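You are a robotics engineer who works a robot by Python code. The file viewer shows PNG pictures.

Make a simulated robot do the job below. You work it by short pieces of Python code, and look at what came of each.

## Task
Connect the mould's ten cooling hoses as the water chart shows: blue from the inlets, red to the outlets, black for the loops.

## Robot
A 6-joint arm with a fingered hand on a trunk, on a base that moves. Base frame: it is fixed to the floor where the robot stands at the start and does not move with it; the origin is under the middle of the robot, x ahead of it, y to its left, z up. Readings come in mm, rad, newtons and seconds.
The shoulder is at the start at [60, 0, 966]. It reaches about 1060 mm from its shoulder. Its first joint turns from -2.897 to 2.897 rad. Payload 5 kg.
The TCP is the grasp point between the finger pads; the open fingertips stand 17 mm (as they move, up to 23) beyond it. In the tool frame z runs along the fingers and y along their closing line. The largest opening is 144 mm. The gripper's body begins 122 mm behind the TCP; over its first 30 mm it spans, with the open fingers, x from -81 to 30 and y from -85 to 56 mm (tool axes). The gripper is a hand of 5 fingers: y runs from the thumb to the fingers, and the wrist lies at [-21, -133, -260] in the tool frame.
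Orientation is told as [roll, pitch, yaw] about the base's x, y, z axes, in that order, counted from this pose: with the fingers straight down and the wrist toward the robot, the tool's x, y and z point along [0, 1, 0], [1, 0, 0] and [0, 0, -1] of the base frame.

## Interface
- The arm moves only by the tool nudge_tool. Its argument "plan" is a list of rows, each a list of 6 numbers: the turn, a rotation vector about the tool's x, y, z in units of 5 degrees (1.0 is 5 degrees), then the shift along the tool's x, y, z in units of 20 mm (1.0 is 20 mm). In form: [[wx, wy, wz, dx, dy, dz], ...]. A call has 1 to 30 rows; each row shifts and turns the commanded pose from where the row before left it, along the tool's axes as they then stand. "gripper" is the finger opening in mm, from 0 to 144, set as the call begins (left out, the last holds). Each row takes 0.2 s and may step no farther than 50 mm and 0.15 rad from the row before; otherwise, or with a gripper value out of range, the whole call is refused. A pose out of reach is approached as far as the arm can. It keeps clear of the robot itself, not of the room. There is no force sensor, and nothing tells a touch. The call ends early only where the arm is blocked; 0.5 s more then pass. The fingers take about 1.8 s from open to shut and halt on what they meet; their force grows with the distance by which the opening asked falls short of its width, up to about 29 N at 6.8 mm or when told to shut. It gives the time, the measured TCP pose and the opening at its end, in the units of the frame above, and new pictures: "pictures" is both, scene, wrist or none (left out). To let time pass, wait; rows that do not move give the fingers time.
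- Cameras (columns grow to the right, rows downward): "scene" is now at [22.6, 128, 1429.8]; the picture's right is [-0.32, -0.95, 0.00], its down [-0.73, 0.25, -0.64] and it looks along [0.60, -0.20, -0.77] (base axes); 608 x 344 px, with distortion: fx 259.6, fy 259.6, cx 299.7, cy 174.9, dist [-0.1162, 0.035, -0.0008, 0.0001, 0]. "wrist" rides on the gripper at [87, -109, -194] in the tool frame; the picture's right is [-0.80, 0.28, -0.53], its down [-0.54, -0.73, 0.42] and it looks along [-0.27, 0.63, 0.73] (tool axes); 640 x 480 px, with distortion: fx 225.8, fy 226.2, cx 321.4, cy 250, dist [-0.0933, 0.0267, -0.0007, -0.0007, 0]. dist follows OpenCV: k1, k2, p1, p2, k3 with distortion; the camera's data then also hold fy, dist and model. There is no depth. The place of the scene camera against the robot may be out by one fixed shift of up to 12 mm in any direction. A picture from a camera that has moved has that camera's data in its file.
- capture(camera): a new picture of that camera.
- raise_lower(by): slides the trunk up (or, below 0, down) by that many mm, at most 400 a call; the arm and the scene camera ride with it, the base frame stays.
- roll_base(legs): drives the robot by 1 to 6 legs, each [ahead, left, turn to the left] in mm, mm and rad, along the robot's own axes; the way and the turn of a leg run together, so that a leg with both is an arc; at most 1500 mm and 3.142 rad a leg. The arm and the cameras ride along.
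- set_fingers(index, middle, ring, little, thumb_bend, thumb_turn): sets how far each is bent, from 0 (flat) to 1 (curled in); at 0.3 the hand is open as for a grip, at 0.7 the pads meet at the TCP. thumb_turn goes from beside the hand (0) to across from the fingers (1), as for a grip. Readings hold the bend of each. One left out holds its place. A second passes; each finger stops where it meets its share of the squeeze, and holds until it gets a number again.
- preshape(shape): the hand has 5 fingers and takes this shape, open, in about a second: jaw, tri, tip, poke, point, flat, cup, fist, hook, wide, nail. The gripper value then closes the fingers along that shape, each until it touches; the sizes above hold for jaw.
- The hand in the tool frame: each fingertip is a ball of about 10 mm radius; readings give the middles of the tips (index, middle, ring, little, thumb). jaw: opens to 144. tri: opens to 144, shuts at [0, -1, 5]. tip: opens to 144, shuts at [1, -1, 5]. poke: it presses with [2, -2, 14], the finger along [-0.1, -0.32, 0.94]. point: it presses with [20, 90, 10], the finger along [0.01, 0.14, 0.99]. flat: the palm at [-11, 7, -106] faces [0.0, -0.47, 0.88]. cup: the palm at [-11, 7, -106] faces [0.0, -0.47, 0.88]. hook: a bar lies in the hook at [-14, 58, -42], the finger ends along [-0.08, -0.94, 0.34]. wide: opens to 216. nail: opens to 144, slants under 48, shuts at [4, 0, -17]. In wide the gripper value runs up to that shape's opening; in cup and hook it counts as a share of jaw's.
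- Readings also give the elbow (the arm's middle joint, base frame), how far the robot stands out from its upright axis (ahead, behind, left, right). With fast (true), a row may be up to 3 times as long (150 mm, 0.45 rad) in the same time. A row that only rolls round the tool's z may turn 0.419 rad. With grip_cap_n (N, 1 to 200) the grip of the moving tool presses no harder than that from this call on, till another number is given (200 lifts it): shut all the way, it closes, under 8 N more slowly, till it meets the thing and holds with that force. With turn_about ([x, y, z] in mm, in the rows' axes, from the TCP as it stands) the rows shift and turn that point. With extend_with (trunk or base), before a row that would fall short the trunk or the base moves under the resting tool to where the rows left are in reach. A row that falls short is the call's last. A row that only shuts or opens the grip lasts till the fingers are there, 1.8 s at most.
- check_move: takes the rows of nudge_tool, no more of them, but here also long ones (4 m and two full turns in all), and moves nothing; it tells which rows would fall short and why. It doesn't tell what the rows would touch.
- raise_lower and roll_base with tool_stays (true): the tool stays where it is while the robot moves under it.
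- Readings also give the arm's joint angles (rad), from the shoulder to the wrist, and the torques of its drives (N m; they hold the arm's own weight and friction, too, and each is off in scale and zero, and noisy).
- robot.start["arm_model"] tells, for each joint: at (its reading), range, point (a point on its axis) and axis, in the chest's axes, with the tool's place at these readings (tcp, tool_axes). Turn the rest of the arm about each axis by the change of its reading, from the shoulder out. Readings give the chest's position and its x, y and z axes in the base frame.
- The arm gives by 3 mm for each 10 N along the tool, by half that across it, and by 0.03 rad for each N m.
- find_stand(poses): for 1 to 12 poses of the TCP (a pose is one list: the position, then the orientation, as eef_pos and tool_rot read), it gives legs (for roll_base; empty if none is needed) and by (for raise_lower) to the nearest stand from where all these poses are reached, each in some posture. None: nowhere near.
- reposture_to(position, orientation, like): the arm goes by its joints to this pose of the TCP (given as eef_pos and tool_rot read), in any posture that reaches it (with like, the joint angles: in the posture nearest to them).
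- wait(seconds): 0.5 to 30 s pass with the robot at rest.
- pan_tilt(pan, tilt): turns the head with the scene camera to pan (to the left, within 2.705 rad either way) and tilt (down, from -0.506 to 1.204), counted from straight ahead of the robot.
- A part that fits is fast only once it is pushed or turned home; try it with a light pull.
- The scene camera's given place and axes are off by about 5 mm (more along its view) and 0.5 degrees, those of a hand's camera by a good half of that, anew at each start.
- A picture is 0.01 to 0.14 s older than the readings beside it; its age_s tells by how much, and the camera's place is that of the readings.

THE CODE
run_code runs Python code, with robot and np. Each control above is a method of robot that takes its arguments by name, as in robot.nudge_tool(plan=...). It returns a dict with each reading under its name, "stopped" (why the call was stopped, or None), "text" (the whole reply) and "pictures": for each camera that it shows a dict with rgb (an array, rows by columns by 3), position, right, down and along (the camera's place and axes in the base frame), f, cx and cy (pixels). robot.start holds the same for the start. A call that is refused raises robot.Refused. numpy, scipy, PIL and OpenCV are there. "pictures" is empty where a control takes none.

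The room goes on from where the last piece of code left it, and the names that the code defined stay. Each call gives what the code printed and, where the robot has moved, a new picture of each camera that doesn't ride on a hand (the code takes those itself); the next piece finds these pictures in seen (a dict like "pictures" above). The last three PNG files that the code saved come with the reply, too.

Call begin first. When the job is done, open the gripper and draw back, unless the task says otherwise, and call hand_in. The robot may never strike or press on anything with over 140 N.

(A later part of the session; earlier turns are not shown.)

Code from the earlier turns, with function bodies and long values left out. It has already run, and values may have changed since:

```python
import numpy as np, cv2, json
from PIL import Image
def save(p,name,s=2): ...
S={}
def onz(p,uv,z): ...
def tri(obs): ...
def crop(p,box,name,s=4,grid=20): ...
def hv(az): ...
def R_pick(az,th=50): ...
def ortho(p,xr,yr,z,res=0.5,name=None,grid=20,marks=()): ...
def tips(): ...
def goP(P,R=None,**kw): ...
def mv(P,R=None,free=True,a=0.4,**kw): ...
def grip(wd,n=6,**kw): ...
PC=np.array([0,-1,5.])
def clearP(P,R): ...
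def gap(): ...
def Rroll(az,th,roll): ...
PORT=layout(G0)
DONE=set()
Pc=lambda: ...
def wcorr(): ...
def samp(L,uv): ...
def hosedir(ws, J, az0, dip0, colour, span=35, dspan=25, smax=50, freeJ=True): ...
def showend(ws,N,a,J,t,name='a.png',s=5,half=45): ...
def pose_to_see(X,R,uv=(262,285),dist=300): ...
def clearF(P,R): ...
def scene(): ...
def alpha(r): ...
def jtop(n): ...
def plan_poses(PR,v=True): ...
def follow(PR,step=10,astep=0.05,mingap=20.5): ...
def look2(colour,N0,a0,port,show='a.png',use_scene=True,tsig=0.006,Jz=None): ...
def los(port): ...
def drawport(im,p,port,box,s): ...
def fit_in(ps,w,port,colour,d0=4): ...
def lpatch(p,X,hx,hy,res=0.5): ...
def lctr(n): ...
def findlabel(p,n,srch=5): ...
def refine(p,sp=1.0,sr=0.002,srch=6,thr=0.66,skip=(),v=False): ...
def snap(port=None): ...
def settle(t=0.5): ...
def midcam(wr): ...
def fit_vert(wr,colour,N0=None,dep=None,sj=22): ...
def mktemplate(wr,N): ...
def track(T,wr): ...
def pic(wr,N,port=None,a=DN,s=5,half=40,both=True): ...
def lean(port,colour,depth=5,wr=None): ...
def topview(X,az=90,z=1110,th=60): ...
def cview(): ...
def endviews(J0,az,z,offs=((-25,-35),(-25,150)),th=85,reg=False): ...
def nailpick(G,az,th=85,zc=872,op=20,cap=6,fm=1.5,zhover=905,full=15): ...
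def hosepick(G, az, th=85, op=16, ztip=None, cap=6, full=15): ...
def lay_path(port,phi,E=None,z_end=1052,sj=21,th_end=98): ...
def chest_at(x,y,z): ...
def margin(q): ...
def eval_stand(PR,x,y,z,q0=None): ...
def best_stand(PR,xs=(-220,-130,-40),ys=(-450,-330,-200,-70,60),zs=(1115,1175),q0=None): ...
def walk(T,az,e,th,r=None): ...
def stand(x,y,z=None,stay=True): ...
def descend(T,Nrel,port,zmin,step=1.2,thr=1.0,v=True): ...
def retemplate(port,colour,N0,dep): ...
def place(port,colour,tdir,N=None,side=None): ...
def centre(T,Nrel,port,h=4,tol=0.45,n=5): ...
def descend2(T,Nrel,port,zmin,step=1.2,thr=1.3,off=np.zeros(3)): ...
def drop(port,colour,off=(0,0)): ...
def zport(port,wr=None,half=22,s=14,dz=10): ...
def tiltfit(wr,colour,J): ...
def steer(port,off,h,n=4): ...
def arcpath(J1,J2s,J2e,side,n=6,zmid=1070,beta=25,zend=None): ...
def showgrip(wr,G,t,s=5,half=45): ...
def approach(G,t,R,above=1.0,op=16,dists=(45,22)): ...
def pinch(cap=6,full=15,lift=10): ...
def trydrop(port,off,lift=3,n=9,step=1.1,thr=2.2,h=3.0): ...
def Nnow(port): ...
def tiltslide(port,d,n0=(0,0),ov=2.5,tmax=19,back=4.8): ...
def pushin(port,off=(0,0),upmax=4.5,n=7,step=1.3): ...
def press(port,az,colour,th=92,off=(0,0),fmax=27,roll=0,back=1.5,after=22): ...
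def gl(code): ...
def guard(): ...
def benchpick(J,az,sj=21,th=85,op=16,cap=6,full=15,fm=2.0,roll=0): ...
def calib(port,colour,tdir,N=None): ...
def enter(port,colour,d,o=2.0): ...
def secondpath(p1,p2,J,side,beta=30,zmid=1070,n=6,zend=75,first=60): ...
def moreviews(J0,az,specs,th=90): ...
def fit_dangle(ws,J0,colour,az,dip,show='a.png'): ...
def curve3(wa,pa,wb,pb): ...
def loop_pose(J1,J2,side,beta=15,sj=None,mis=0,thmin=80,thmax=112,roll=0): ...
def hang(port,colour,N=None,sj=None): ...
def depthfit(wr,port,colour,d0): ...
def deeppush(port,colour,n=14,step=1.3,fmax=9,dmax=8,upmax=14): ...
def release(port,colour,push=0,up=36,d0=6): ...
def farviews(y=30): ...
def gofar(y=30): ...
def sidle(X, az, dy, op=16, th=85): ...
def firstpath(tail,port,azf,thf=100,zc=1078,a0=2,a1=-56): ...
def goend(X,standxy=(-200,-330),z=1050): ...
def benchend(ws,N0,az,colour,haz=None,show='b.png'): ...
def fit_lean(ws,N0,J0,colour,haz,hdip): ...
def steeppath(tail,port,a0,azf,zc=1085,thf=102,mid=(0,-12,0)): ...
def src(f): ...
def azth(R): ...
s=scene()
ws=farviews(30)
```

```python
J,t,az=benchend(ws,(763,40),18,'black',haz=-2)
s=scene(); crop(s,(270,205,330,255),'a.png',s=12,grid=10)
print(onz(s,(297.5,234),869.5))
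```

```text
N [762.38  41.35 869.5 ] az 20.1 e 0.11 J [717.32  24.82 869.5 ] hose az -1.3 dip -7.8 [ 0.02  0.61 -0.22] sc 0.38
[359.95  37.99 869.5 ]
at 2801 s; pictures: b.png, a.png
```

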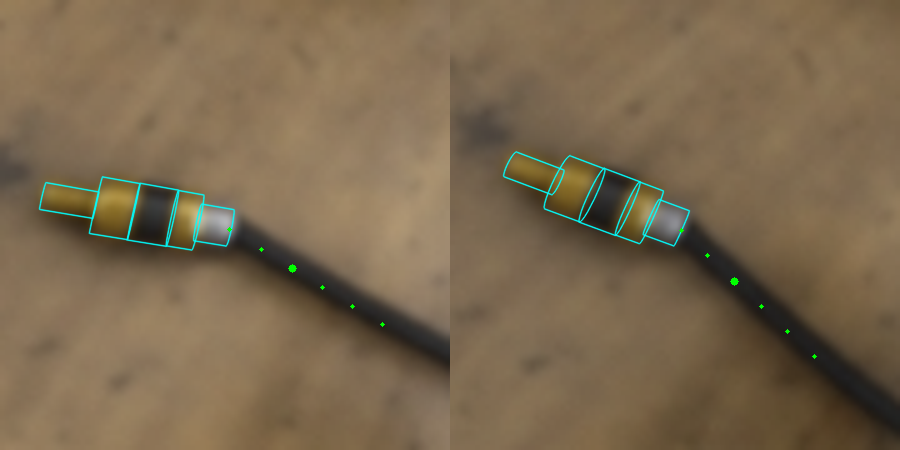

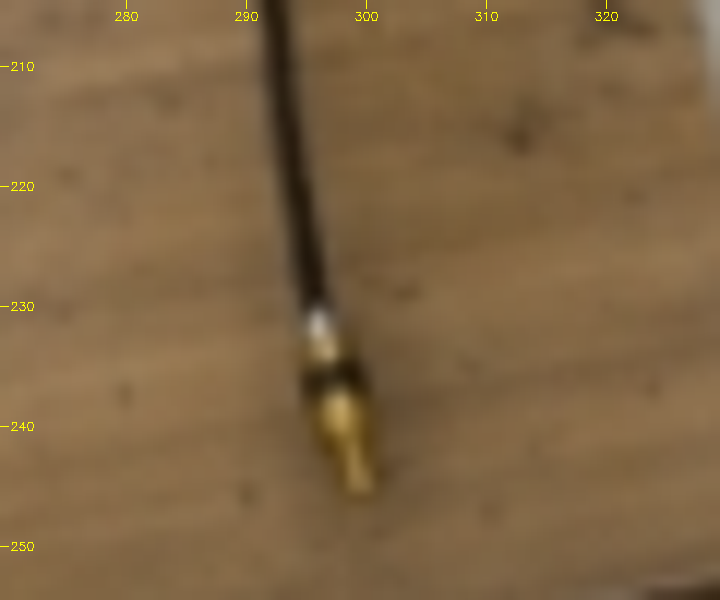

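```python
tail=onz(s,(296,230.5),869.5); print(tail)
S['sj']=17
benchpick(J,az,sj=17,full=11)
for nm,PR in (('first',firstpath(tail,'A4',-77,a0=az,a1=-56,zc=1080)),('steep',steeppath(tail,'A4',az,-77))):
    print(nm); plan_poses(PR)
```

```text
[372.65  40.15 869.5 ]
876:876.2/-0.3N 875:876.2/0.1N 874:875.0/-0.2N 873:871.9/-0.4N 872:872.1/-0.7N 871:872.0/-0.2N 870:871.5/1.2N 869:870.0/2.5N
z 870.3 gap 24.9 25.6 -> 21.6
first
[695.  33. 915.] [-0.29  0.83  1.25 -1.11  1.53  1.74] 0.000 0.03 (71.8, 'bench', 'thumb') (np.float64(41.9), 'bench')
[667. -29. 980.] [-0.22  0.67  1.37 -1.14  1.6   1.85] 0.000 0.04 (59.1, 'wchart', 'idx') (np.float64(54.9), 'wstand')
[ 623.  -77. 1029.] [-0.17  0.54  1.46 -1.16  1.72  1.9 ] 0.000 0.05 (98.0, 'plateB', 'curled') (np.float64(91.1), 'manifold')
[ 569. -137. 1048.] [-0.06  0.47  1.51 -1.17  1.88  1.97] 0.000 0.05 (95.6, 'plateB', 'curled') (np.float64(68.3), 'plateB')
[ 519. -177. 1060.] [ 0.04  0.43  1.53 -1.15  2.01  1.98] 0.000 0.05 (108.5, 'mould', 'curled') (np.float64(76.0), 'mould')
[ 502. -211. 1073.] [ 0.16  0.48  1.41 -1.17  2.22  1.82] 0.000 0.07 (119.2, 'manifold', 'thumb') (np.float64(89.2), 'mould')
[ 484. -245. 1080.] [ 0.29  0.54  1.3  -1.2   2.42  1.67] 0.000 0.07 (125.8, 'manifold', 'thumb') (np.float64(96.0), 'mould')
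[ 466. -280. 1080.] [ 0.39  0.57  1.25 -1.25  2.51  1.45] 0.000 0.11 (125.1, 'mould', 'thumb') (np.float64(95.9), 'mould')
16 None
steep
[692.  50. 920.] [-0.32  0.78  1.34 -1.12  1.44  1.82] 0.000 0.05 (76.8, 'bench', 'thumb') (np.float64(47.1), 'bench')
[ 667.   49. 1000.] [-0.34  0.58  1.47 -1.14  1.46  1.83] 0.000 0.07 (115.0, 'wchart', 'idx') (np.float64(122.2), 'wstand')
[ 628.  -11. 1059.] [-0.29  0.43  1.56 -1.18  1.59  1.92] 0.000 0.04 (134.2, 'wchart', 'idx') (np.float64(138.2), 'wstand')
[ 595.  -59. 1081.] [-0.22  0.38  1.57 -1.21  1.75  1.94] 0.000 0.05 (138.3, 'plateB', 'curled') (np.float64(123.3), 'plateB')
[ 542. -129. 1085.] [-0.09  0.38  1.56 -1.21  1.96  1.98] 0.000 0.06 (132.4, 'plateB', 'curled') (np.float64(101.1), 'plateB')
[ 493. -169. 1087.] [ 0.05  0.37  1.54 -1.17  2.13  1.93] 0.000 0.06 (133.4, 'plateB', 'thumb') (np.float64(103.0), 'mould')
[ 480. -236. 1086.] [ 0.25  0.47  1.39 -1.2   2.31  1.66] 0.000 0.10 (131.9, 'manifold', 'thumb') (np.float64(102.0), 'mould')
[ 466. -280. 1085.] [ 0.4   0.59  1.22 -1.29  2.59  1.37] 0.000 0.11 (129.7, 'mould', 'thumb') (np.float64(100.9), 'mould')
19 None
at 2816 s; pictures: scene, a.png
```

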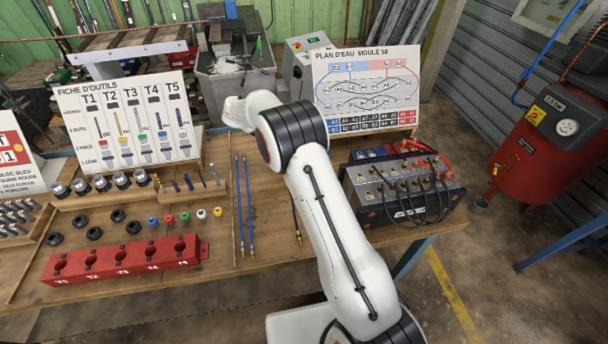

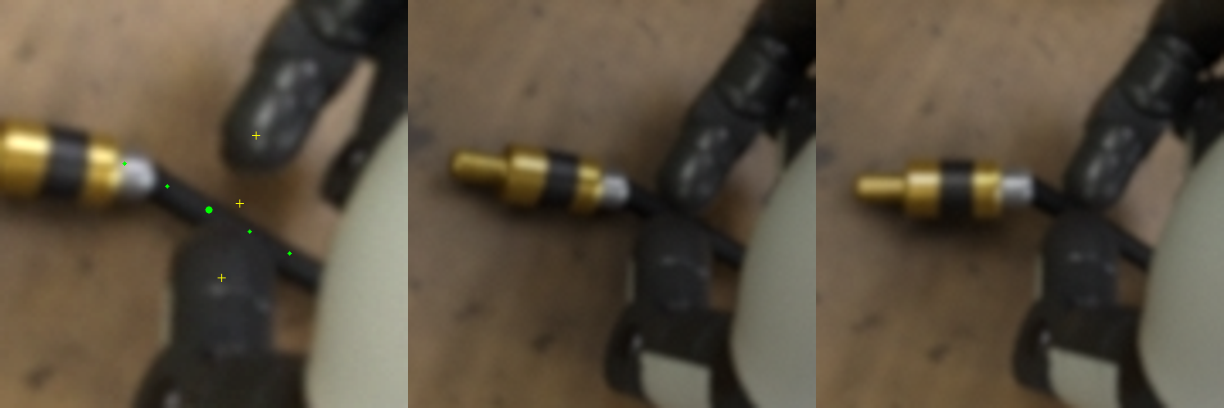

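```python
print(gap(), tips()[0]-PC, tips()[4]-PC)
goP(Pc()+[0,0,-9],step=3,quiet=True); grip(16,n=6,grip_cap_n=15)
mv(Pc()+[0,0,45],step=10)
ws=farviews(30)
J,t,az=benchend(ws,(762,36),12,'black',haz=-2)
```

```text
21.64994226320246 [2.4 9.5 1.4] [  0.4 -11.9  -1.2]
N [763.3   41.47 869.5 ] az 20.9 e 0.11 J [718.46  24.33 869.5 ] hose az 0.6 dip -10.2 [ 0.03  0.51 -0.19] sc 0.38
at 2825 s; pictures: scene, a.png, b.png
```

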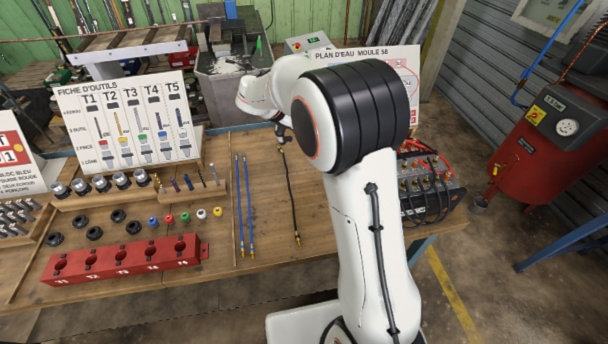

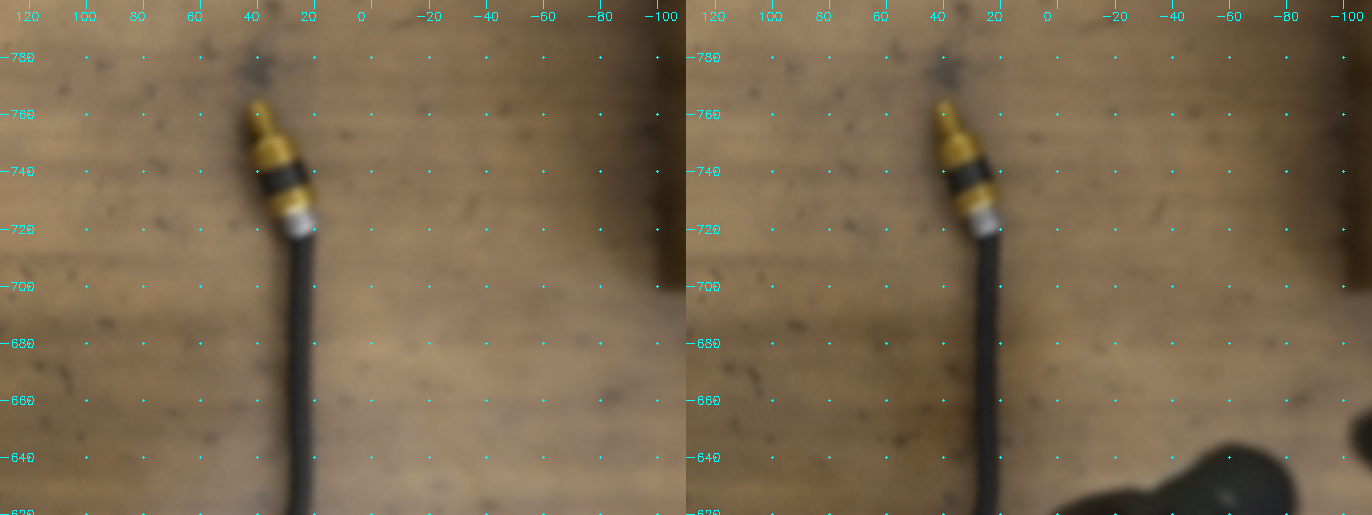

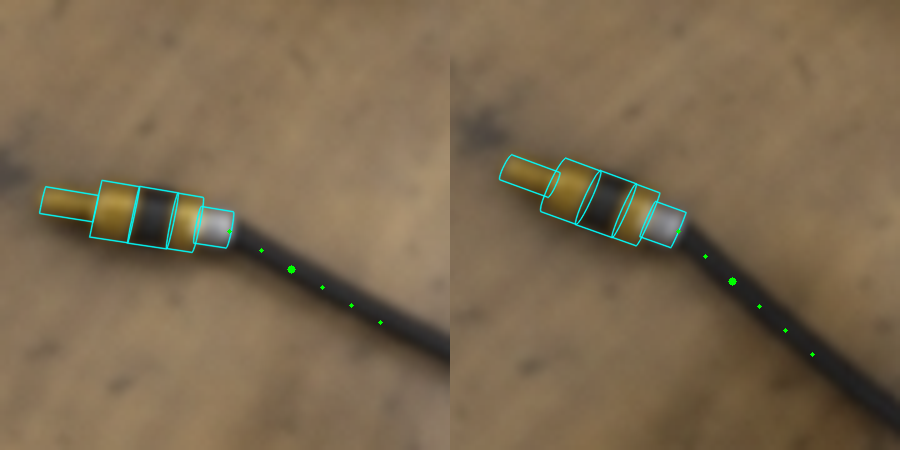

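```python
S['sj']=16
benchpick(J,az,sj=16,full=11,roll=-5,fm=2.5)
print(tips()[0]-PC, tips()[4]-PC)
```

```text
876:875.8/-0.2N 875:875.1/0.1N 874:874.3/0.1N 873:874.4/-0.4N 872:873.4/-0.2N 871:872.3/0.7N 870:872.1/2.4N 869:872.1/3.2N
z 871.7 gap 25.8 24.7 -> 23.9
[1.9 9.8 2. ] [ -0.1 -13.9  -0.6]
at 2840 s; pictures: scene, a.png
```

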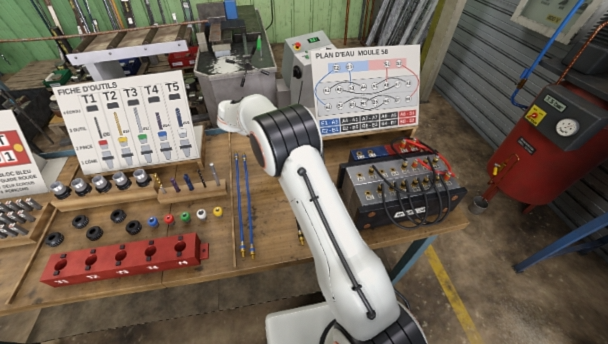

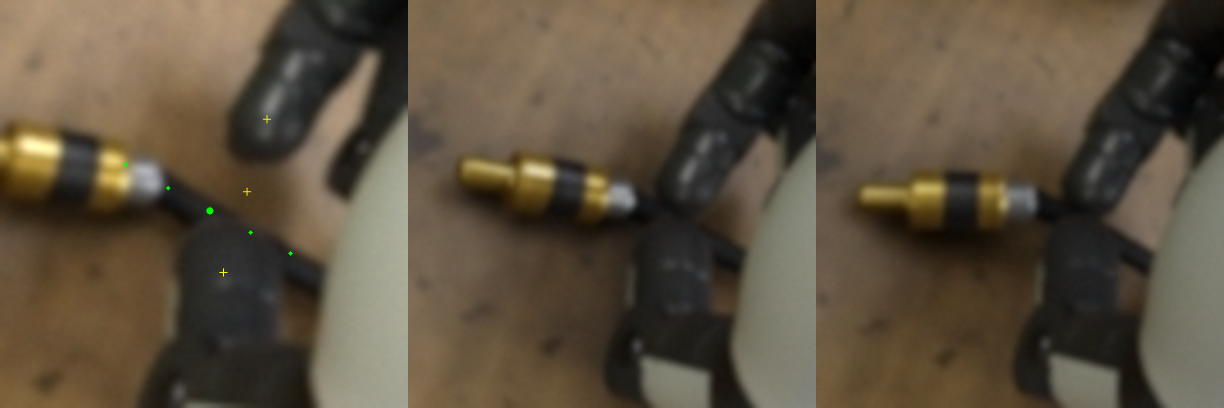

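```python
PR=firstpath(tail,'A4',-77,a0=az,a1=-56,zc=1080)
grip(0,n=3,grip_cap_n=12); print(gap())
follow(PR)
print(gap())
mv(PR[-1][0]+[0,0,-24],R_pick(-77,104),step=6)
settle(3)
s=scene(); save(s,'a.png',2)
N=hang('A4','black')
```

```text
23.57053245049844
22.299103120977758
marks 5 nose [ 1.83  0.72 30.74] e 0.16 swivel-tips [  3.38 -14.23  -5.74] tilt [-0.77  0.15  0.01] cam [129.48 -78.17 238.01] gap 22.3
at 2862 s; pictures: scene, a.png, b.png
```

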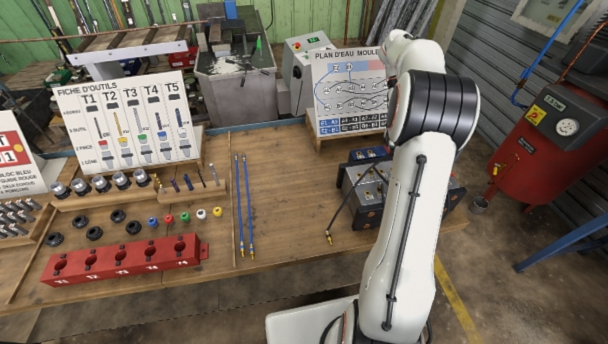

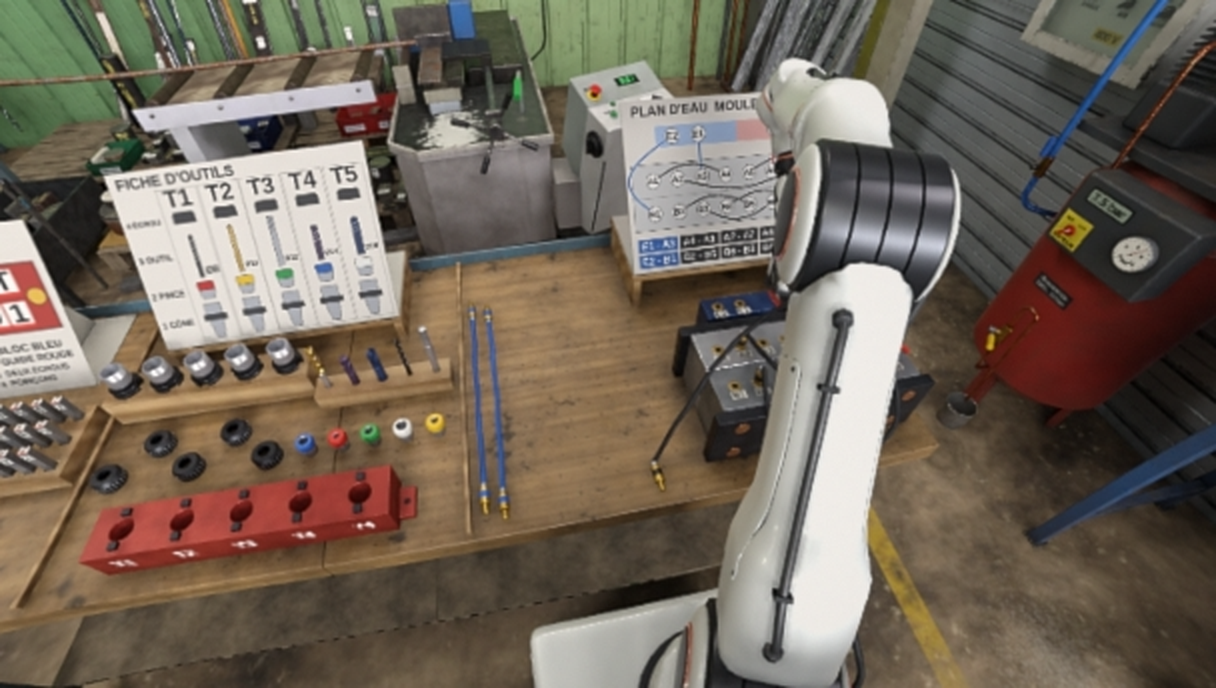

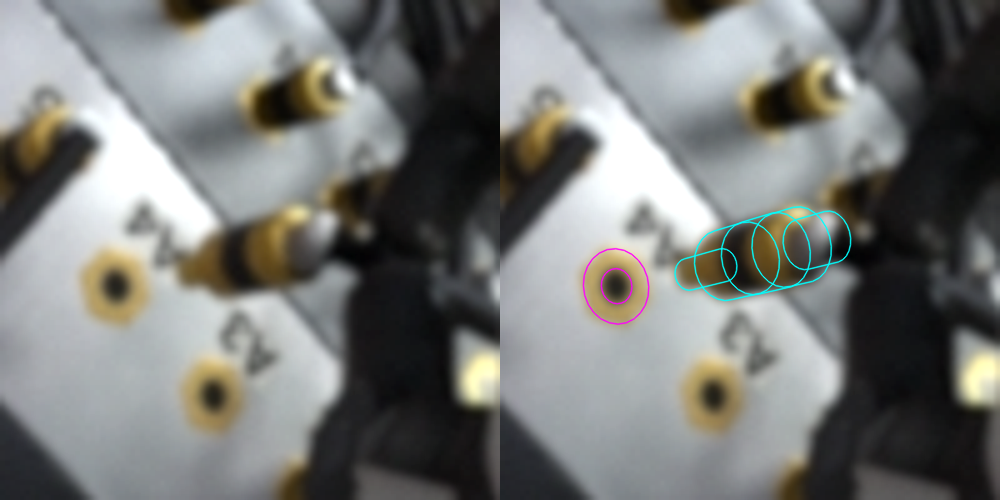

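```python
calib('A4','black',(-5,11),N)
dep=enter('A4','black',(-0.86,0.51),o=1.6)
print(dep)
```

```text
marks 4 at [-4.17 11.89  7.63] e 0.16 swivel-tips [  3.05 -13.    -6.18] gap 22.3
   6.3:-0.1/-0.4 4.9:-0.4/-0.9 3.5:-0.3/0.1 2.3:-0.6/0.2 0.9:-0.3/-0.4 0.2:-0.2/-0.0 -0.5:0.5/-0.0 -1.9:1.2/0.1
touch at -0.4
steer [-3.42 12.07  3.92] 0
steer [-1.66  0.09  3.97] 3
   1.3:-0.4/0.4 0.3:-0.2/0.6 -0.9:0.0/0.4 -1.6:-0.3/0.3 -3.1:0.1/0.2 -4.1:0.7/0.0 -4.4:1.3/0.2 -6.3:2.2/0.3
A4 first depth 4.1 xy [-1.41  0.46]
4.085287356870171
at 2894 s; pictures: scene, b.png
```

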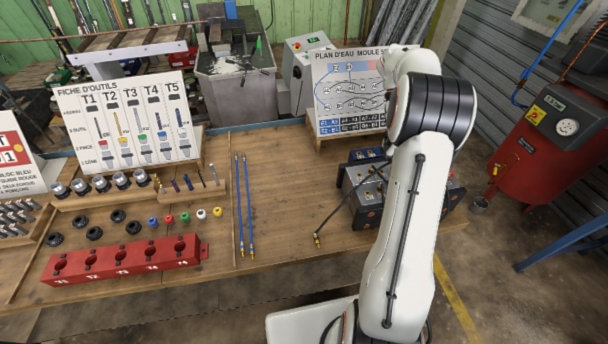

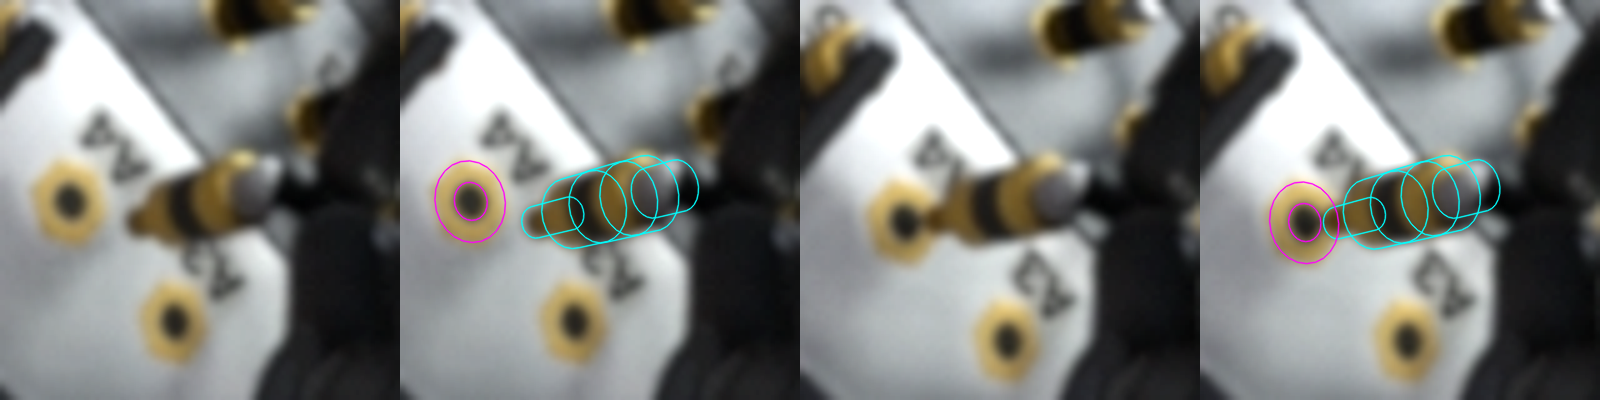

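```python
r=deeppush('A4','black',n=10,fmax=7,dmax=7.8,upmax=9)
print(r)
```

```text
N [-0.89 -0.07 -6.84] depth 4.8 ac 0.0 e 0.19 tips [-4.33 13.88 47.16] F [0.1 0.  0.3] gap 21.3
N [-0.45  0.52 -7.36] depth 5.2 ac 1.1 e 0.20 tips [-3.78 14.49 46.55] F [-0.1  0.2  0.7] gap 21.3
N [ 0.02  0.27 -8.65] depth 6.1 ac 1.3 e 0.19 tips [-3.28 14.27 45.27] F [ 0.1 -0.3  1.8] gap 21.3
N [ 0.09  0.75 -9.12] depth 6.9 ac 1.2 e 0.20 tips [-3.63 13.92 45.27] F [ 0.7 -0.3  1.7] gap 22.0
N [  0.76   1.23 -11.89] depth 9.4 ac 3.1 e 0.19 tips [-3.21 14.73 42.92] F [ 0.2 -0.2  0.7] gap 22.0
9.404403462143739
at 2897 s; pictures: scene, a.png
```

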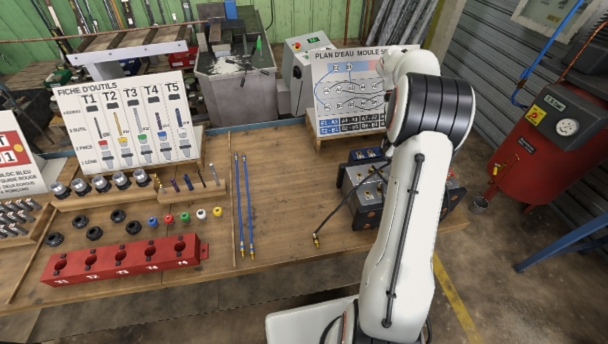

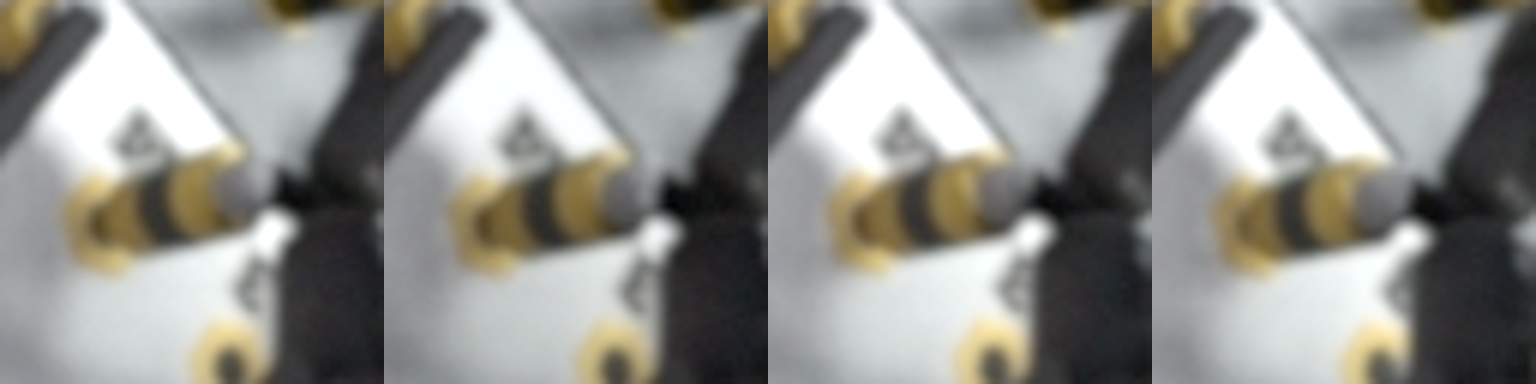

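```python
top=release('A4','black',push=1.0,d0=9)
print(top)
```

```text
depth/ac/e [8.76 0.47 0.17]
lean: top at [-0.92  1.   38.98] e 0.16
[-0.92  1.  ]
at 2912 s; pictures: scene, a.png
```

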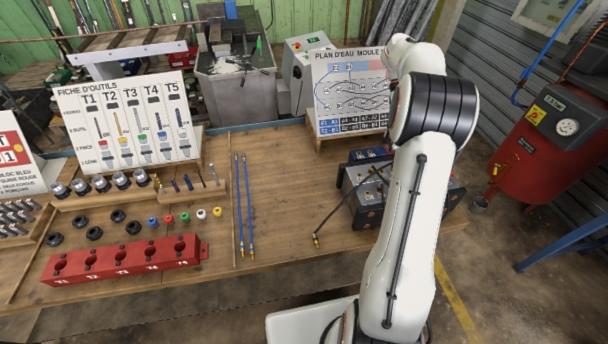

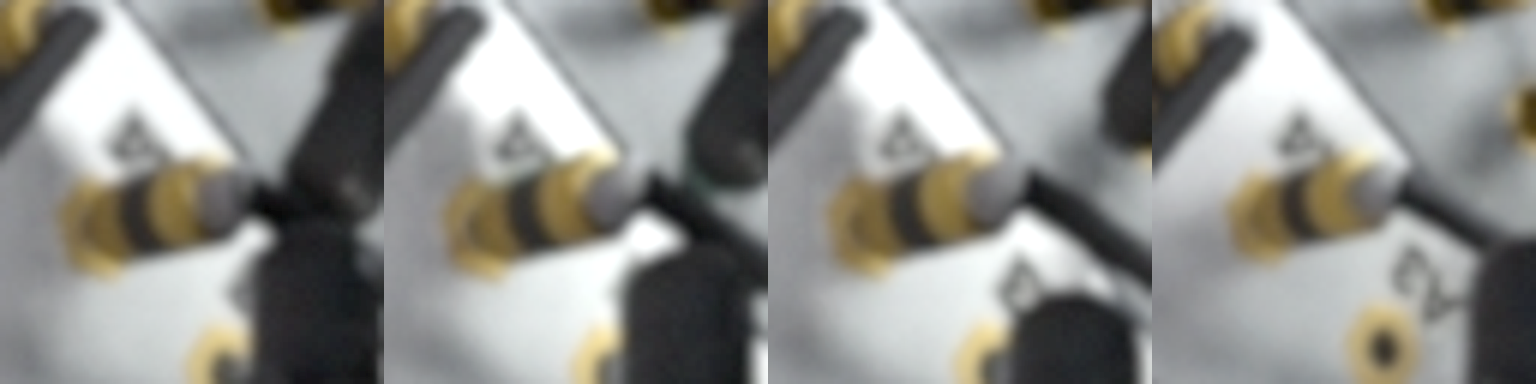

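```python
r=press('A4',-77,'black',off=top*0.6,fmax=30)
print(r)
```

```text
A4 press 55.7/-1 54.9/0 53.1/-0 51.3/1 49.4/3 49.0/6 49.2/6 48.5/11 47.5/12 47.4/14 46.9/19 41.8/14 42.3/18 41.8/23 42.2/24 42.3/29 42.8/33 F [-1.58  2.43 32.82] xy [-0.82  0.73] gap 15.3
A4 depth 13.3 e 0.13
13.345345844773629
at 2932 s; pictures: scene, a.png
```

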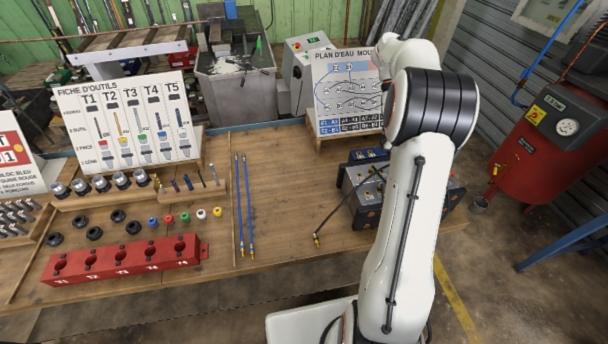

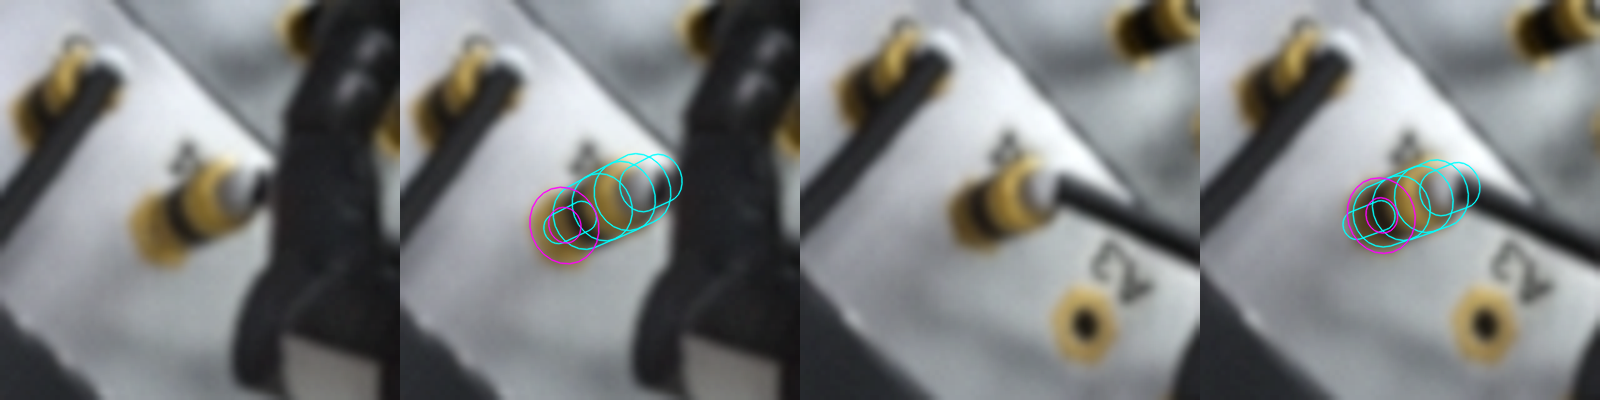

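```python
DONE.add('A4')
s=scene(); X=onz(s,(316,232),880); print(X)
mv(Pc()+[10,20,70],R_pick(-70,92))
w1,s=goend((X[0],X[1],885),standxy=(-215,-440),z=1020)
save(w1,'a.png',2); save(s,'b.png',2)
```

```text
[350.05 -20.12 880.  ]
stand [-210.1, -448.6, -0.001] [-207.7, -449.5, 1110.8] [-0.44  0.63  1.04 -1.38  2.29  1.32]
at 2955 s; pictures: scene, a.png, b.png
```

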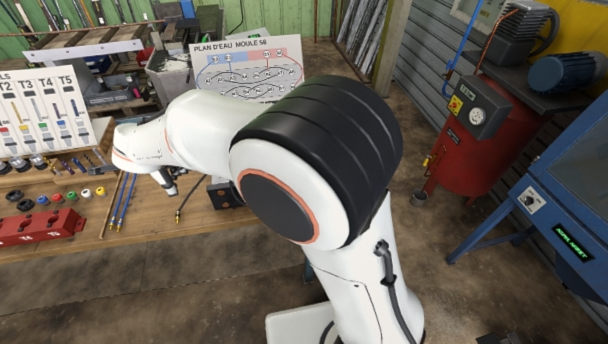

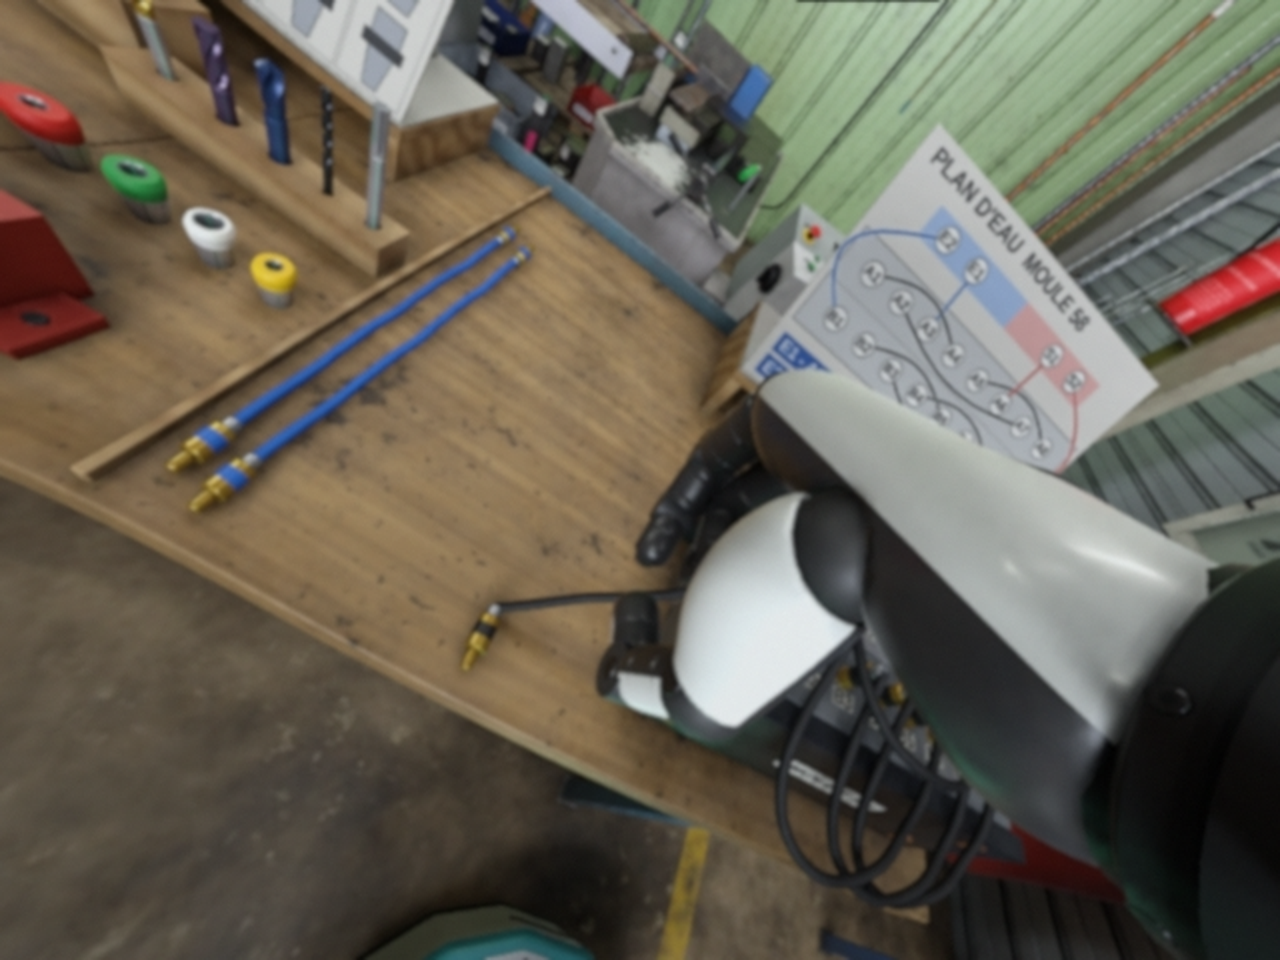

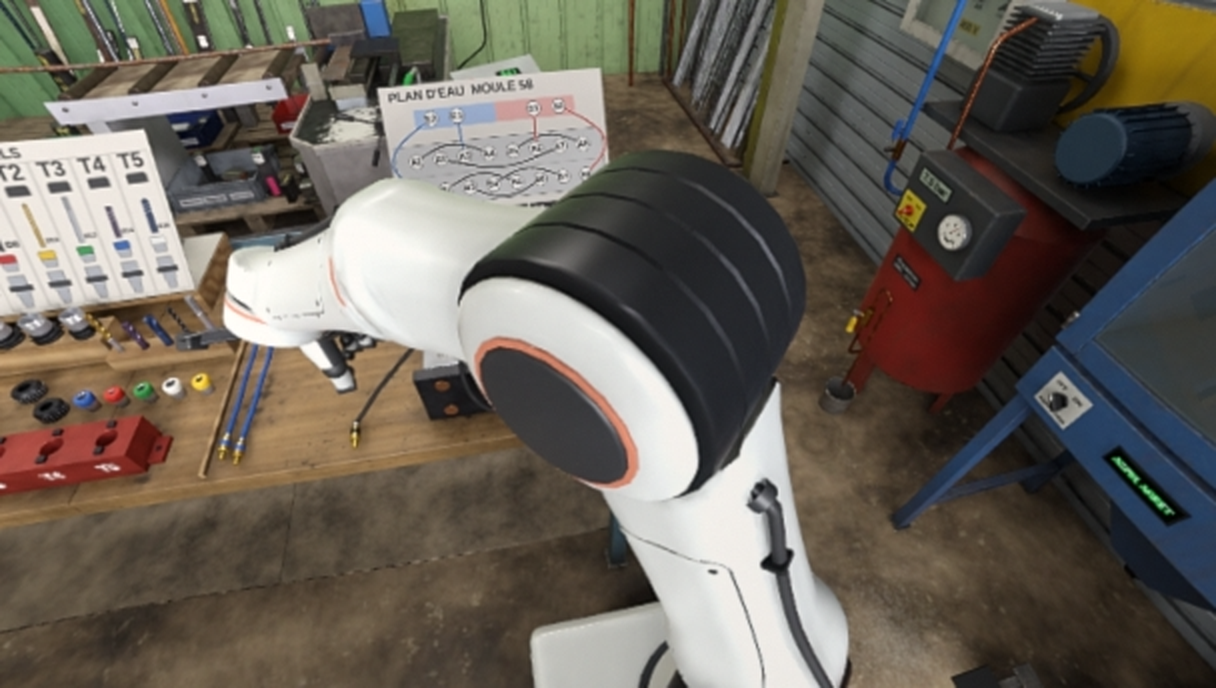

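```python
J0=onz(w1,(249,304),871); N0=onz(w1,(232.5,333.5),866); print(J0,N0,np.linalg.norm(J0-N0), tri([(w1,(249,304)),(s,(178.5,210))]))
ws=[w1]+moreviews(J0,110,((-30,110,975),(0,10,950)))
r=fit_lean(ws,N0,J0,'black',110,38); print(r)
```

```text
[349.7  -16.74 871.  ] [304.4  -18.04 866.  ] 45.5922967868104 (array([348.43, -16.87, 877.84]), [array([ 0.9, -0.4]), array([-0.2,  0.4])])
marks 1
marks 2
fit N [304.72 -15.97 864.9 ] az -178.2 dip 1.5 e 0.12
J [352.68 -14.48 866.15] hose az 116.6 dip 32.3 off [ 0.14 -0.02 -0.02] sc 0.29 at edge [ 421.25 -151.    962.67]
(array([352.82, -14.5 , 866.13]), array([-0.38,  0.76, -0.53]), np.float64(116.6260209476384), np.float64(32.30501437158796))
at 2959 s; pictures: scene, a.png
```

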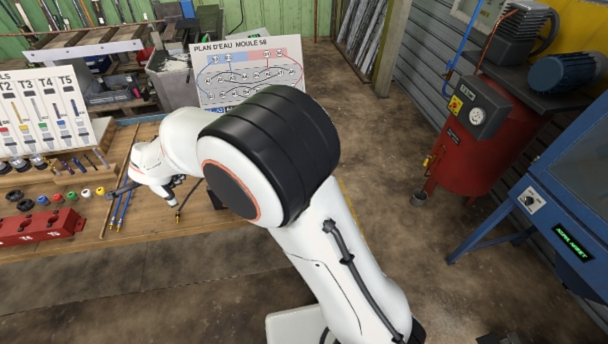

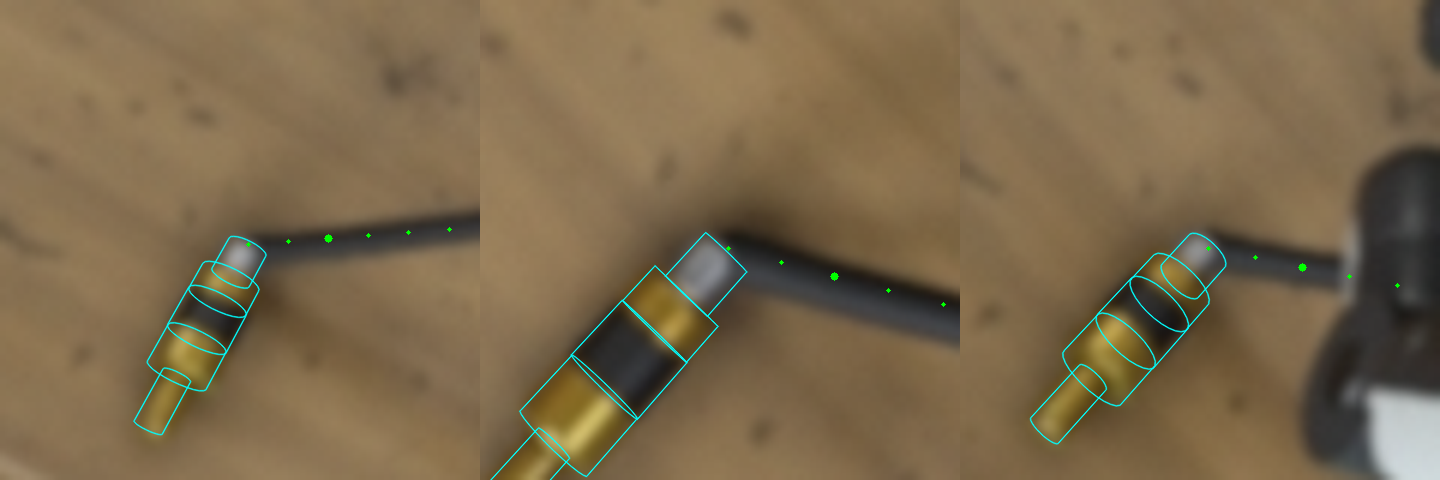

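```python
J,t,az,dip=r
J=J+np.array([-0.5,-0.3,2.5])
S['sj']=12.5
G=J-12.5*t; print(G)
R=Rroll(az,114,-3); print(clearP(G,R),clearF(G,R))
L=secondpath('A4','A1',J,-1,beta=28,zmid=1075,first=70)
for l in L: print(l[0],azth(l[1]),l[2:])
PR=[(G,R)]+[l[:2] for l in L[:-1]]+[(L[-1][0],R_pick(188,108))]
plan_poses(PR)
Pf=PORT['A1']+np.array([0,0,44.])-12*hv(188)
print(clearP(Pf,R_pick(188,108)),clearF(Pf,R_pick(188,108)))
```

```text
[357.05 -24.25 875.31]
((25.1, 'bench', 'thumb'), array([-0.89,  0.62,  1.77, -1.5 ,  0.7 ,  1.18]), np.float64(0.0)) (np.float64(3.3), 'bench')
[357.83 -21.19 971.29] (np.float64(130.8), np.float64(112.0), np.float64(0.0)) (np.float64(130.79248578021986), np.float64(45.19193586264389))
[ 360.92  -22.33 1065.16] (np.float64(138.8), np.float64(109.7), np.float64(-0.0)) (np.float64(138.8150693972162), np.float64(19.704127817399183))
[ 392.15  -43.14 1078.56] (np.float64(153.9), np.float64(101.9), np.float64(0.0)) (np.float64(153.91179189739583), np.float64(11.897162905834506))
[ 417.82  -67.39 1079.43] (np.float64(160.0), np.float64(106.1), np.float64(0.0)) (np.float64(159.95387805822384), np.float64(16.094775016326285))
[ 439.52  -94.   1080.11] (np.float64(164.7), np.float64(109.5), np.float64(-0.0)) (np.float64(164.66615957374168), np.float64(19.454220727096367))
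[ 457.19 -122.56 1080.68] (np.float64(168.3), np.float64(112.0), np.float64(0.0)) (np.float64(168.27624905934368), np.float64(22.32641701454923))
[ 470.76 -152.69 1081.2 ] (np.float64(170.7), np.float64(112.0), np.float64(0.0)) (np.float64(170.66116669619404), np.float64(24.968451393971904))
[ 480.01 -182.24 1053.42] (np.float64(-178.9), np.float64(112.0), np.float64(0.0)) (np.float64(-178.90882265013838), np.float64(29.68616873170626))
[357. -24. 875.] [-0.89  0.62  1.77 -1.5   0.7   1.18] 0.000 0.18 (25.1, 'bench', 'thumb') (np.float64(3.3), 'bench')
[358. -21. 971.] [-0.83  0.42  1.79 -1.09  0.54  0.62] 0.000 0.18 (79.0, 'plateF', 'thumb') (np.float64(75.9), 'plateF')
[ 361.  -22. 1065.] [-0.77  0.28  1.72 -0.63  0.57  0.01] 0.000 0.16 (132.4, 'plateF', 'thumb') (np.float64(117.1), 'plateF')
[ 392.  -43. 1079.] [-0.58  0.32  1.62  0.15  0.66 -0.99] 0.000 0.35 (129.5, 'plateF', 'thumb') (np.float64(113.9), 'plateF')
[ 418.  -67. 1079.] [-0.52  0.34  1.6   0.25  0.67 -1.25] 0.000 0.13 (126.6, 'plateF', 'thumb') (np.float64(110.2), 'mould')
[ 440.  -94. 1080.] [-0.45  0.34  1.6   0.34  0.69 -1.49] 0.000 0.12 (123.2, 'mould', 'thumb') (np.float64(104.1), 'mould')
[ 457. -123. 1081.] [-0.39  0.35  1.6   0.43  0.71 -1.69] 0.000 0.10 (123.0, 'mould', 'thumb') (np.float64(99.0), 'mould')
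[ 471. -153. 1081.] [-0.32  0.36  1.58  0.47  0.79 -1.84] 0.000 0.08 (123.5, 'mould', 'thumb') (np.float64(99.0), 'mould')
[ 480. -182. 1053.] [-0.21  0.52  1.4   0.44  1.18 -2.28] 0.000 0.13 (96.8, 'mould', 'thumb') (np.float64(69.3), 'mould')
20 None
((58.7, 'mould', 'thumb'), array([-0.21,  0.56,  1.44,  0.5 ,  1.11, -2.32]), np.float64(0.0)) (np.float64(31.2), 'mould')
at 2959 s; pictures: scene
```

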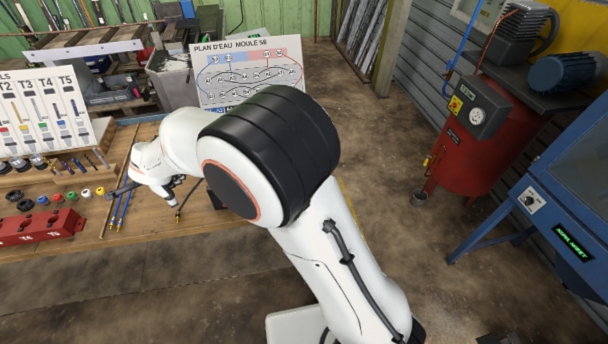

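```python
approach(G,t,R,above=-1.5)
```

```text
((25.1, 'bench', 'thumb'), array([-0.89,  0.62,  1.77, -1.5 ,  0.7 ,  1.18]), np.float64(0.0)) (np.float64(3.3), 'bench')
45 marks 0 err(tool) [-0.46 -0.09 -0.52]
22 marks 0 err(tool) [-0.1   0.36 -1.62]
-1.5 marks 0 err(tool) [-0.83 -1.22 -1.27]
at 2964 s; pictures: scene, a.png
```

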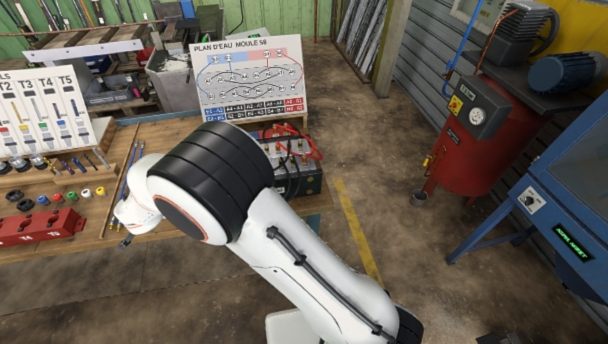

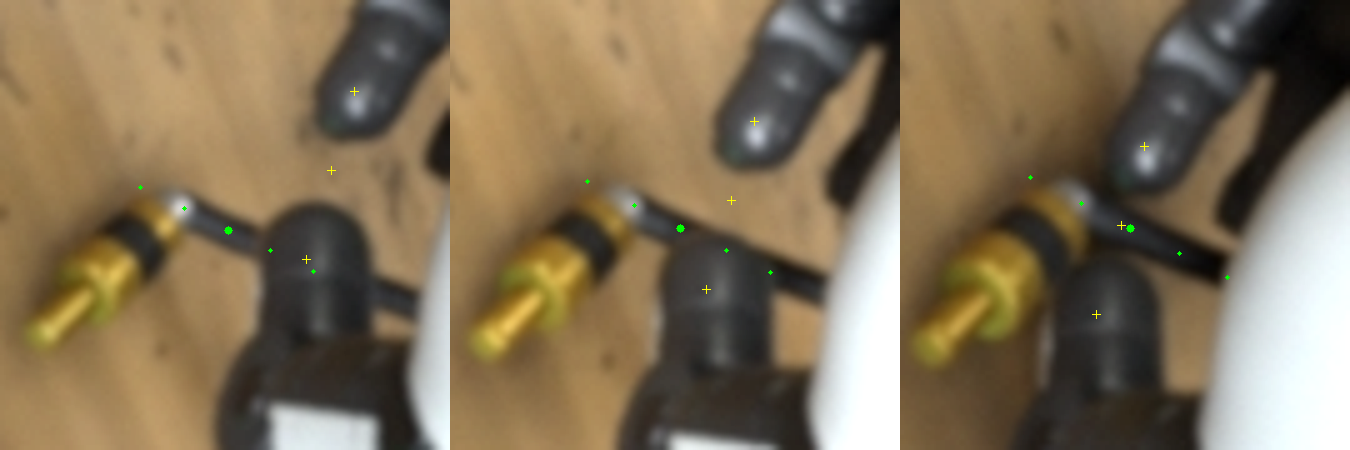

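```python
pinch()
```

```text
gap 25.1 -> 24.7
at 2971 s; pictures: scene, a.png
```

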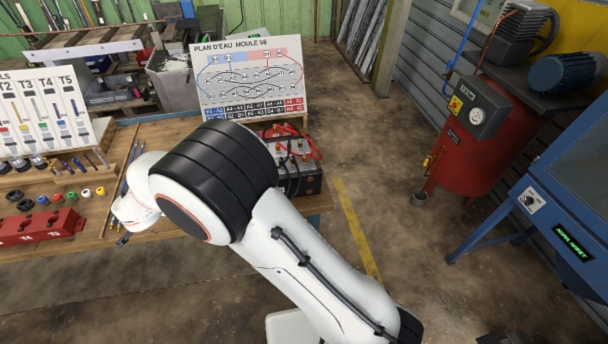

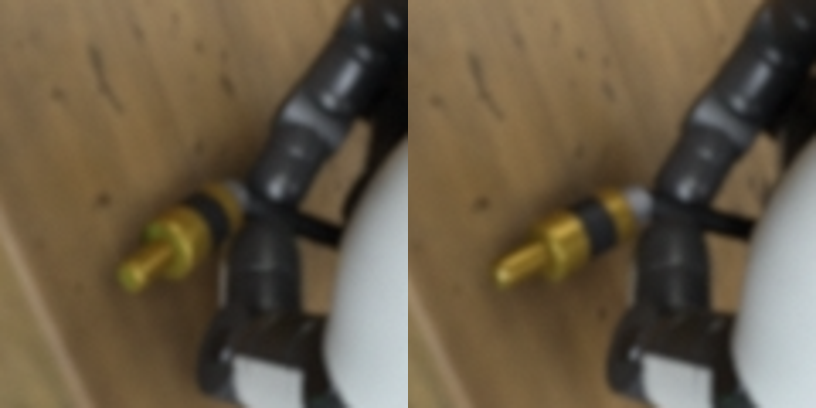

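```python
PR2=PR[1:]
follow(PR2[:4],astep=0.04)
print(gap())
s=scene(); crop(s,(130,90,330,220),'a.png',s=6,grid=20)
w=cview(); save(w,'b.png',2)
```

```text
25.01299662175646
at 2980 s; pictures: scene, a.png, b.png
```

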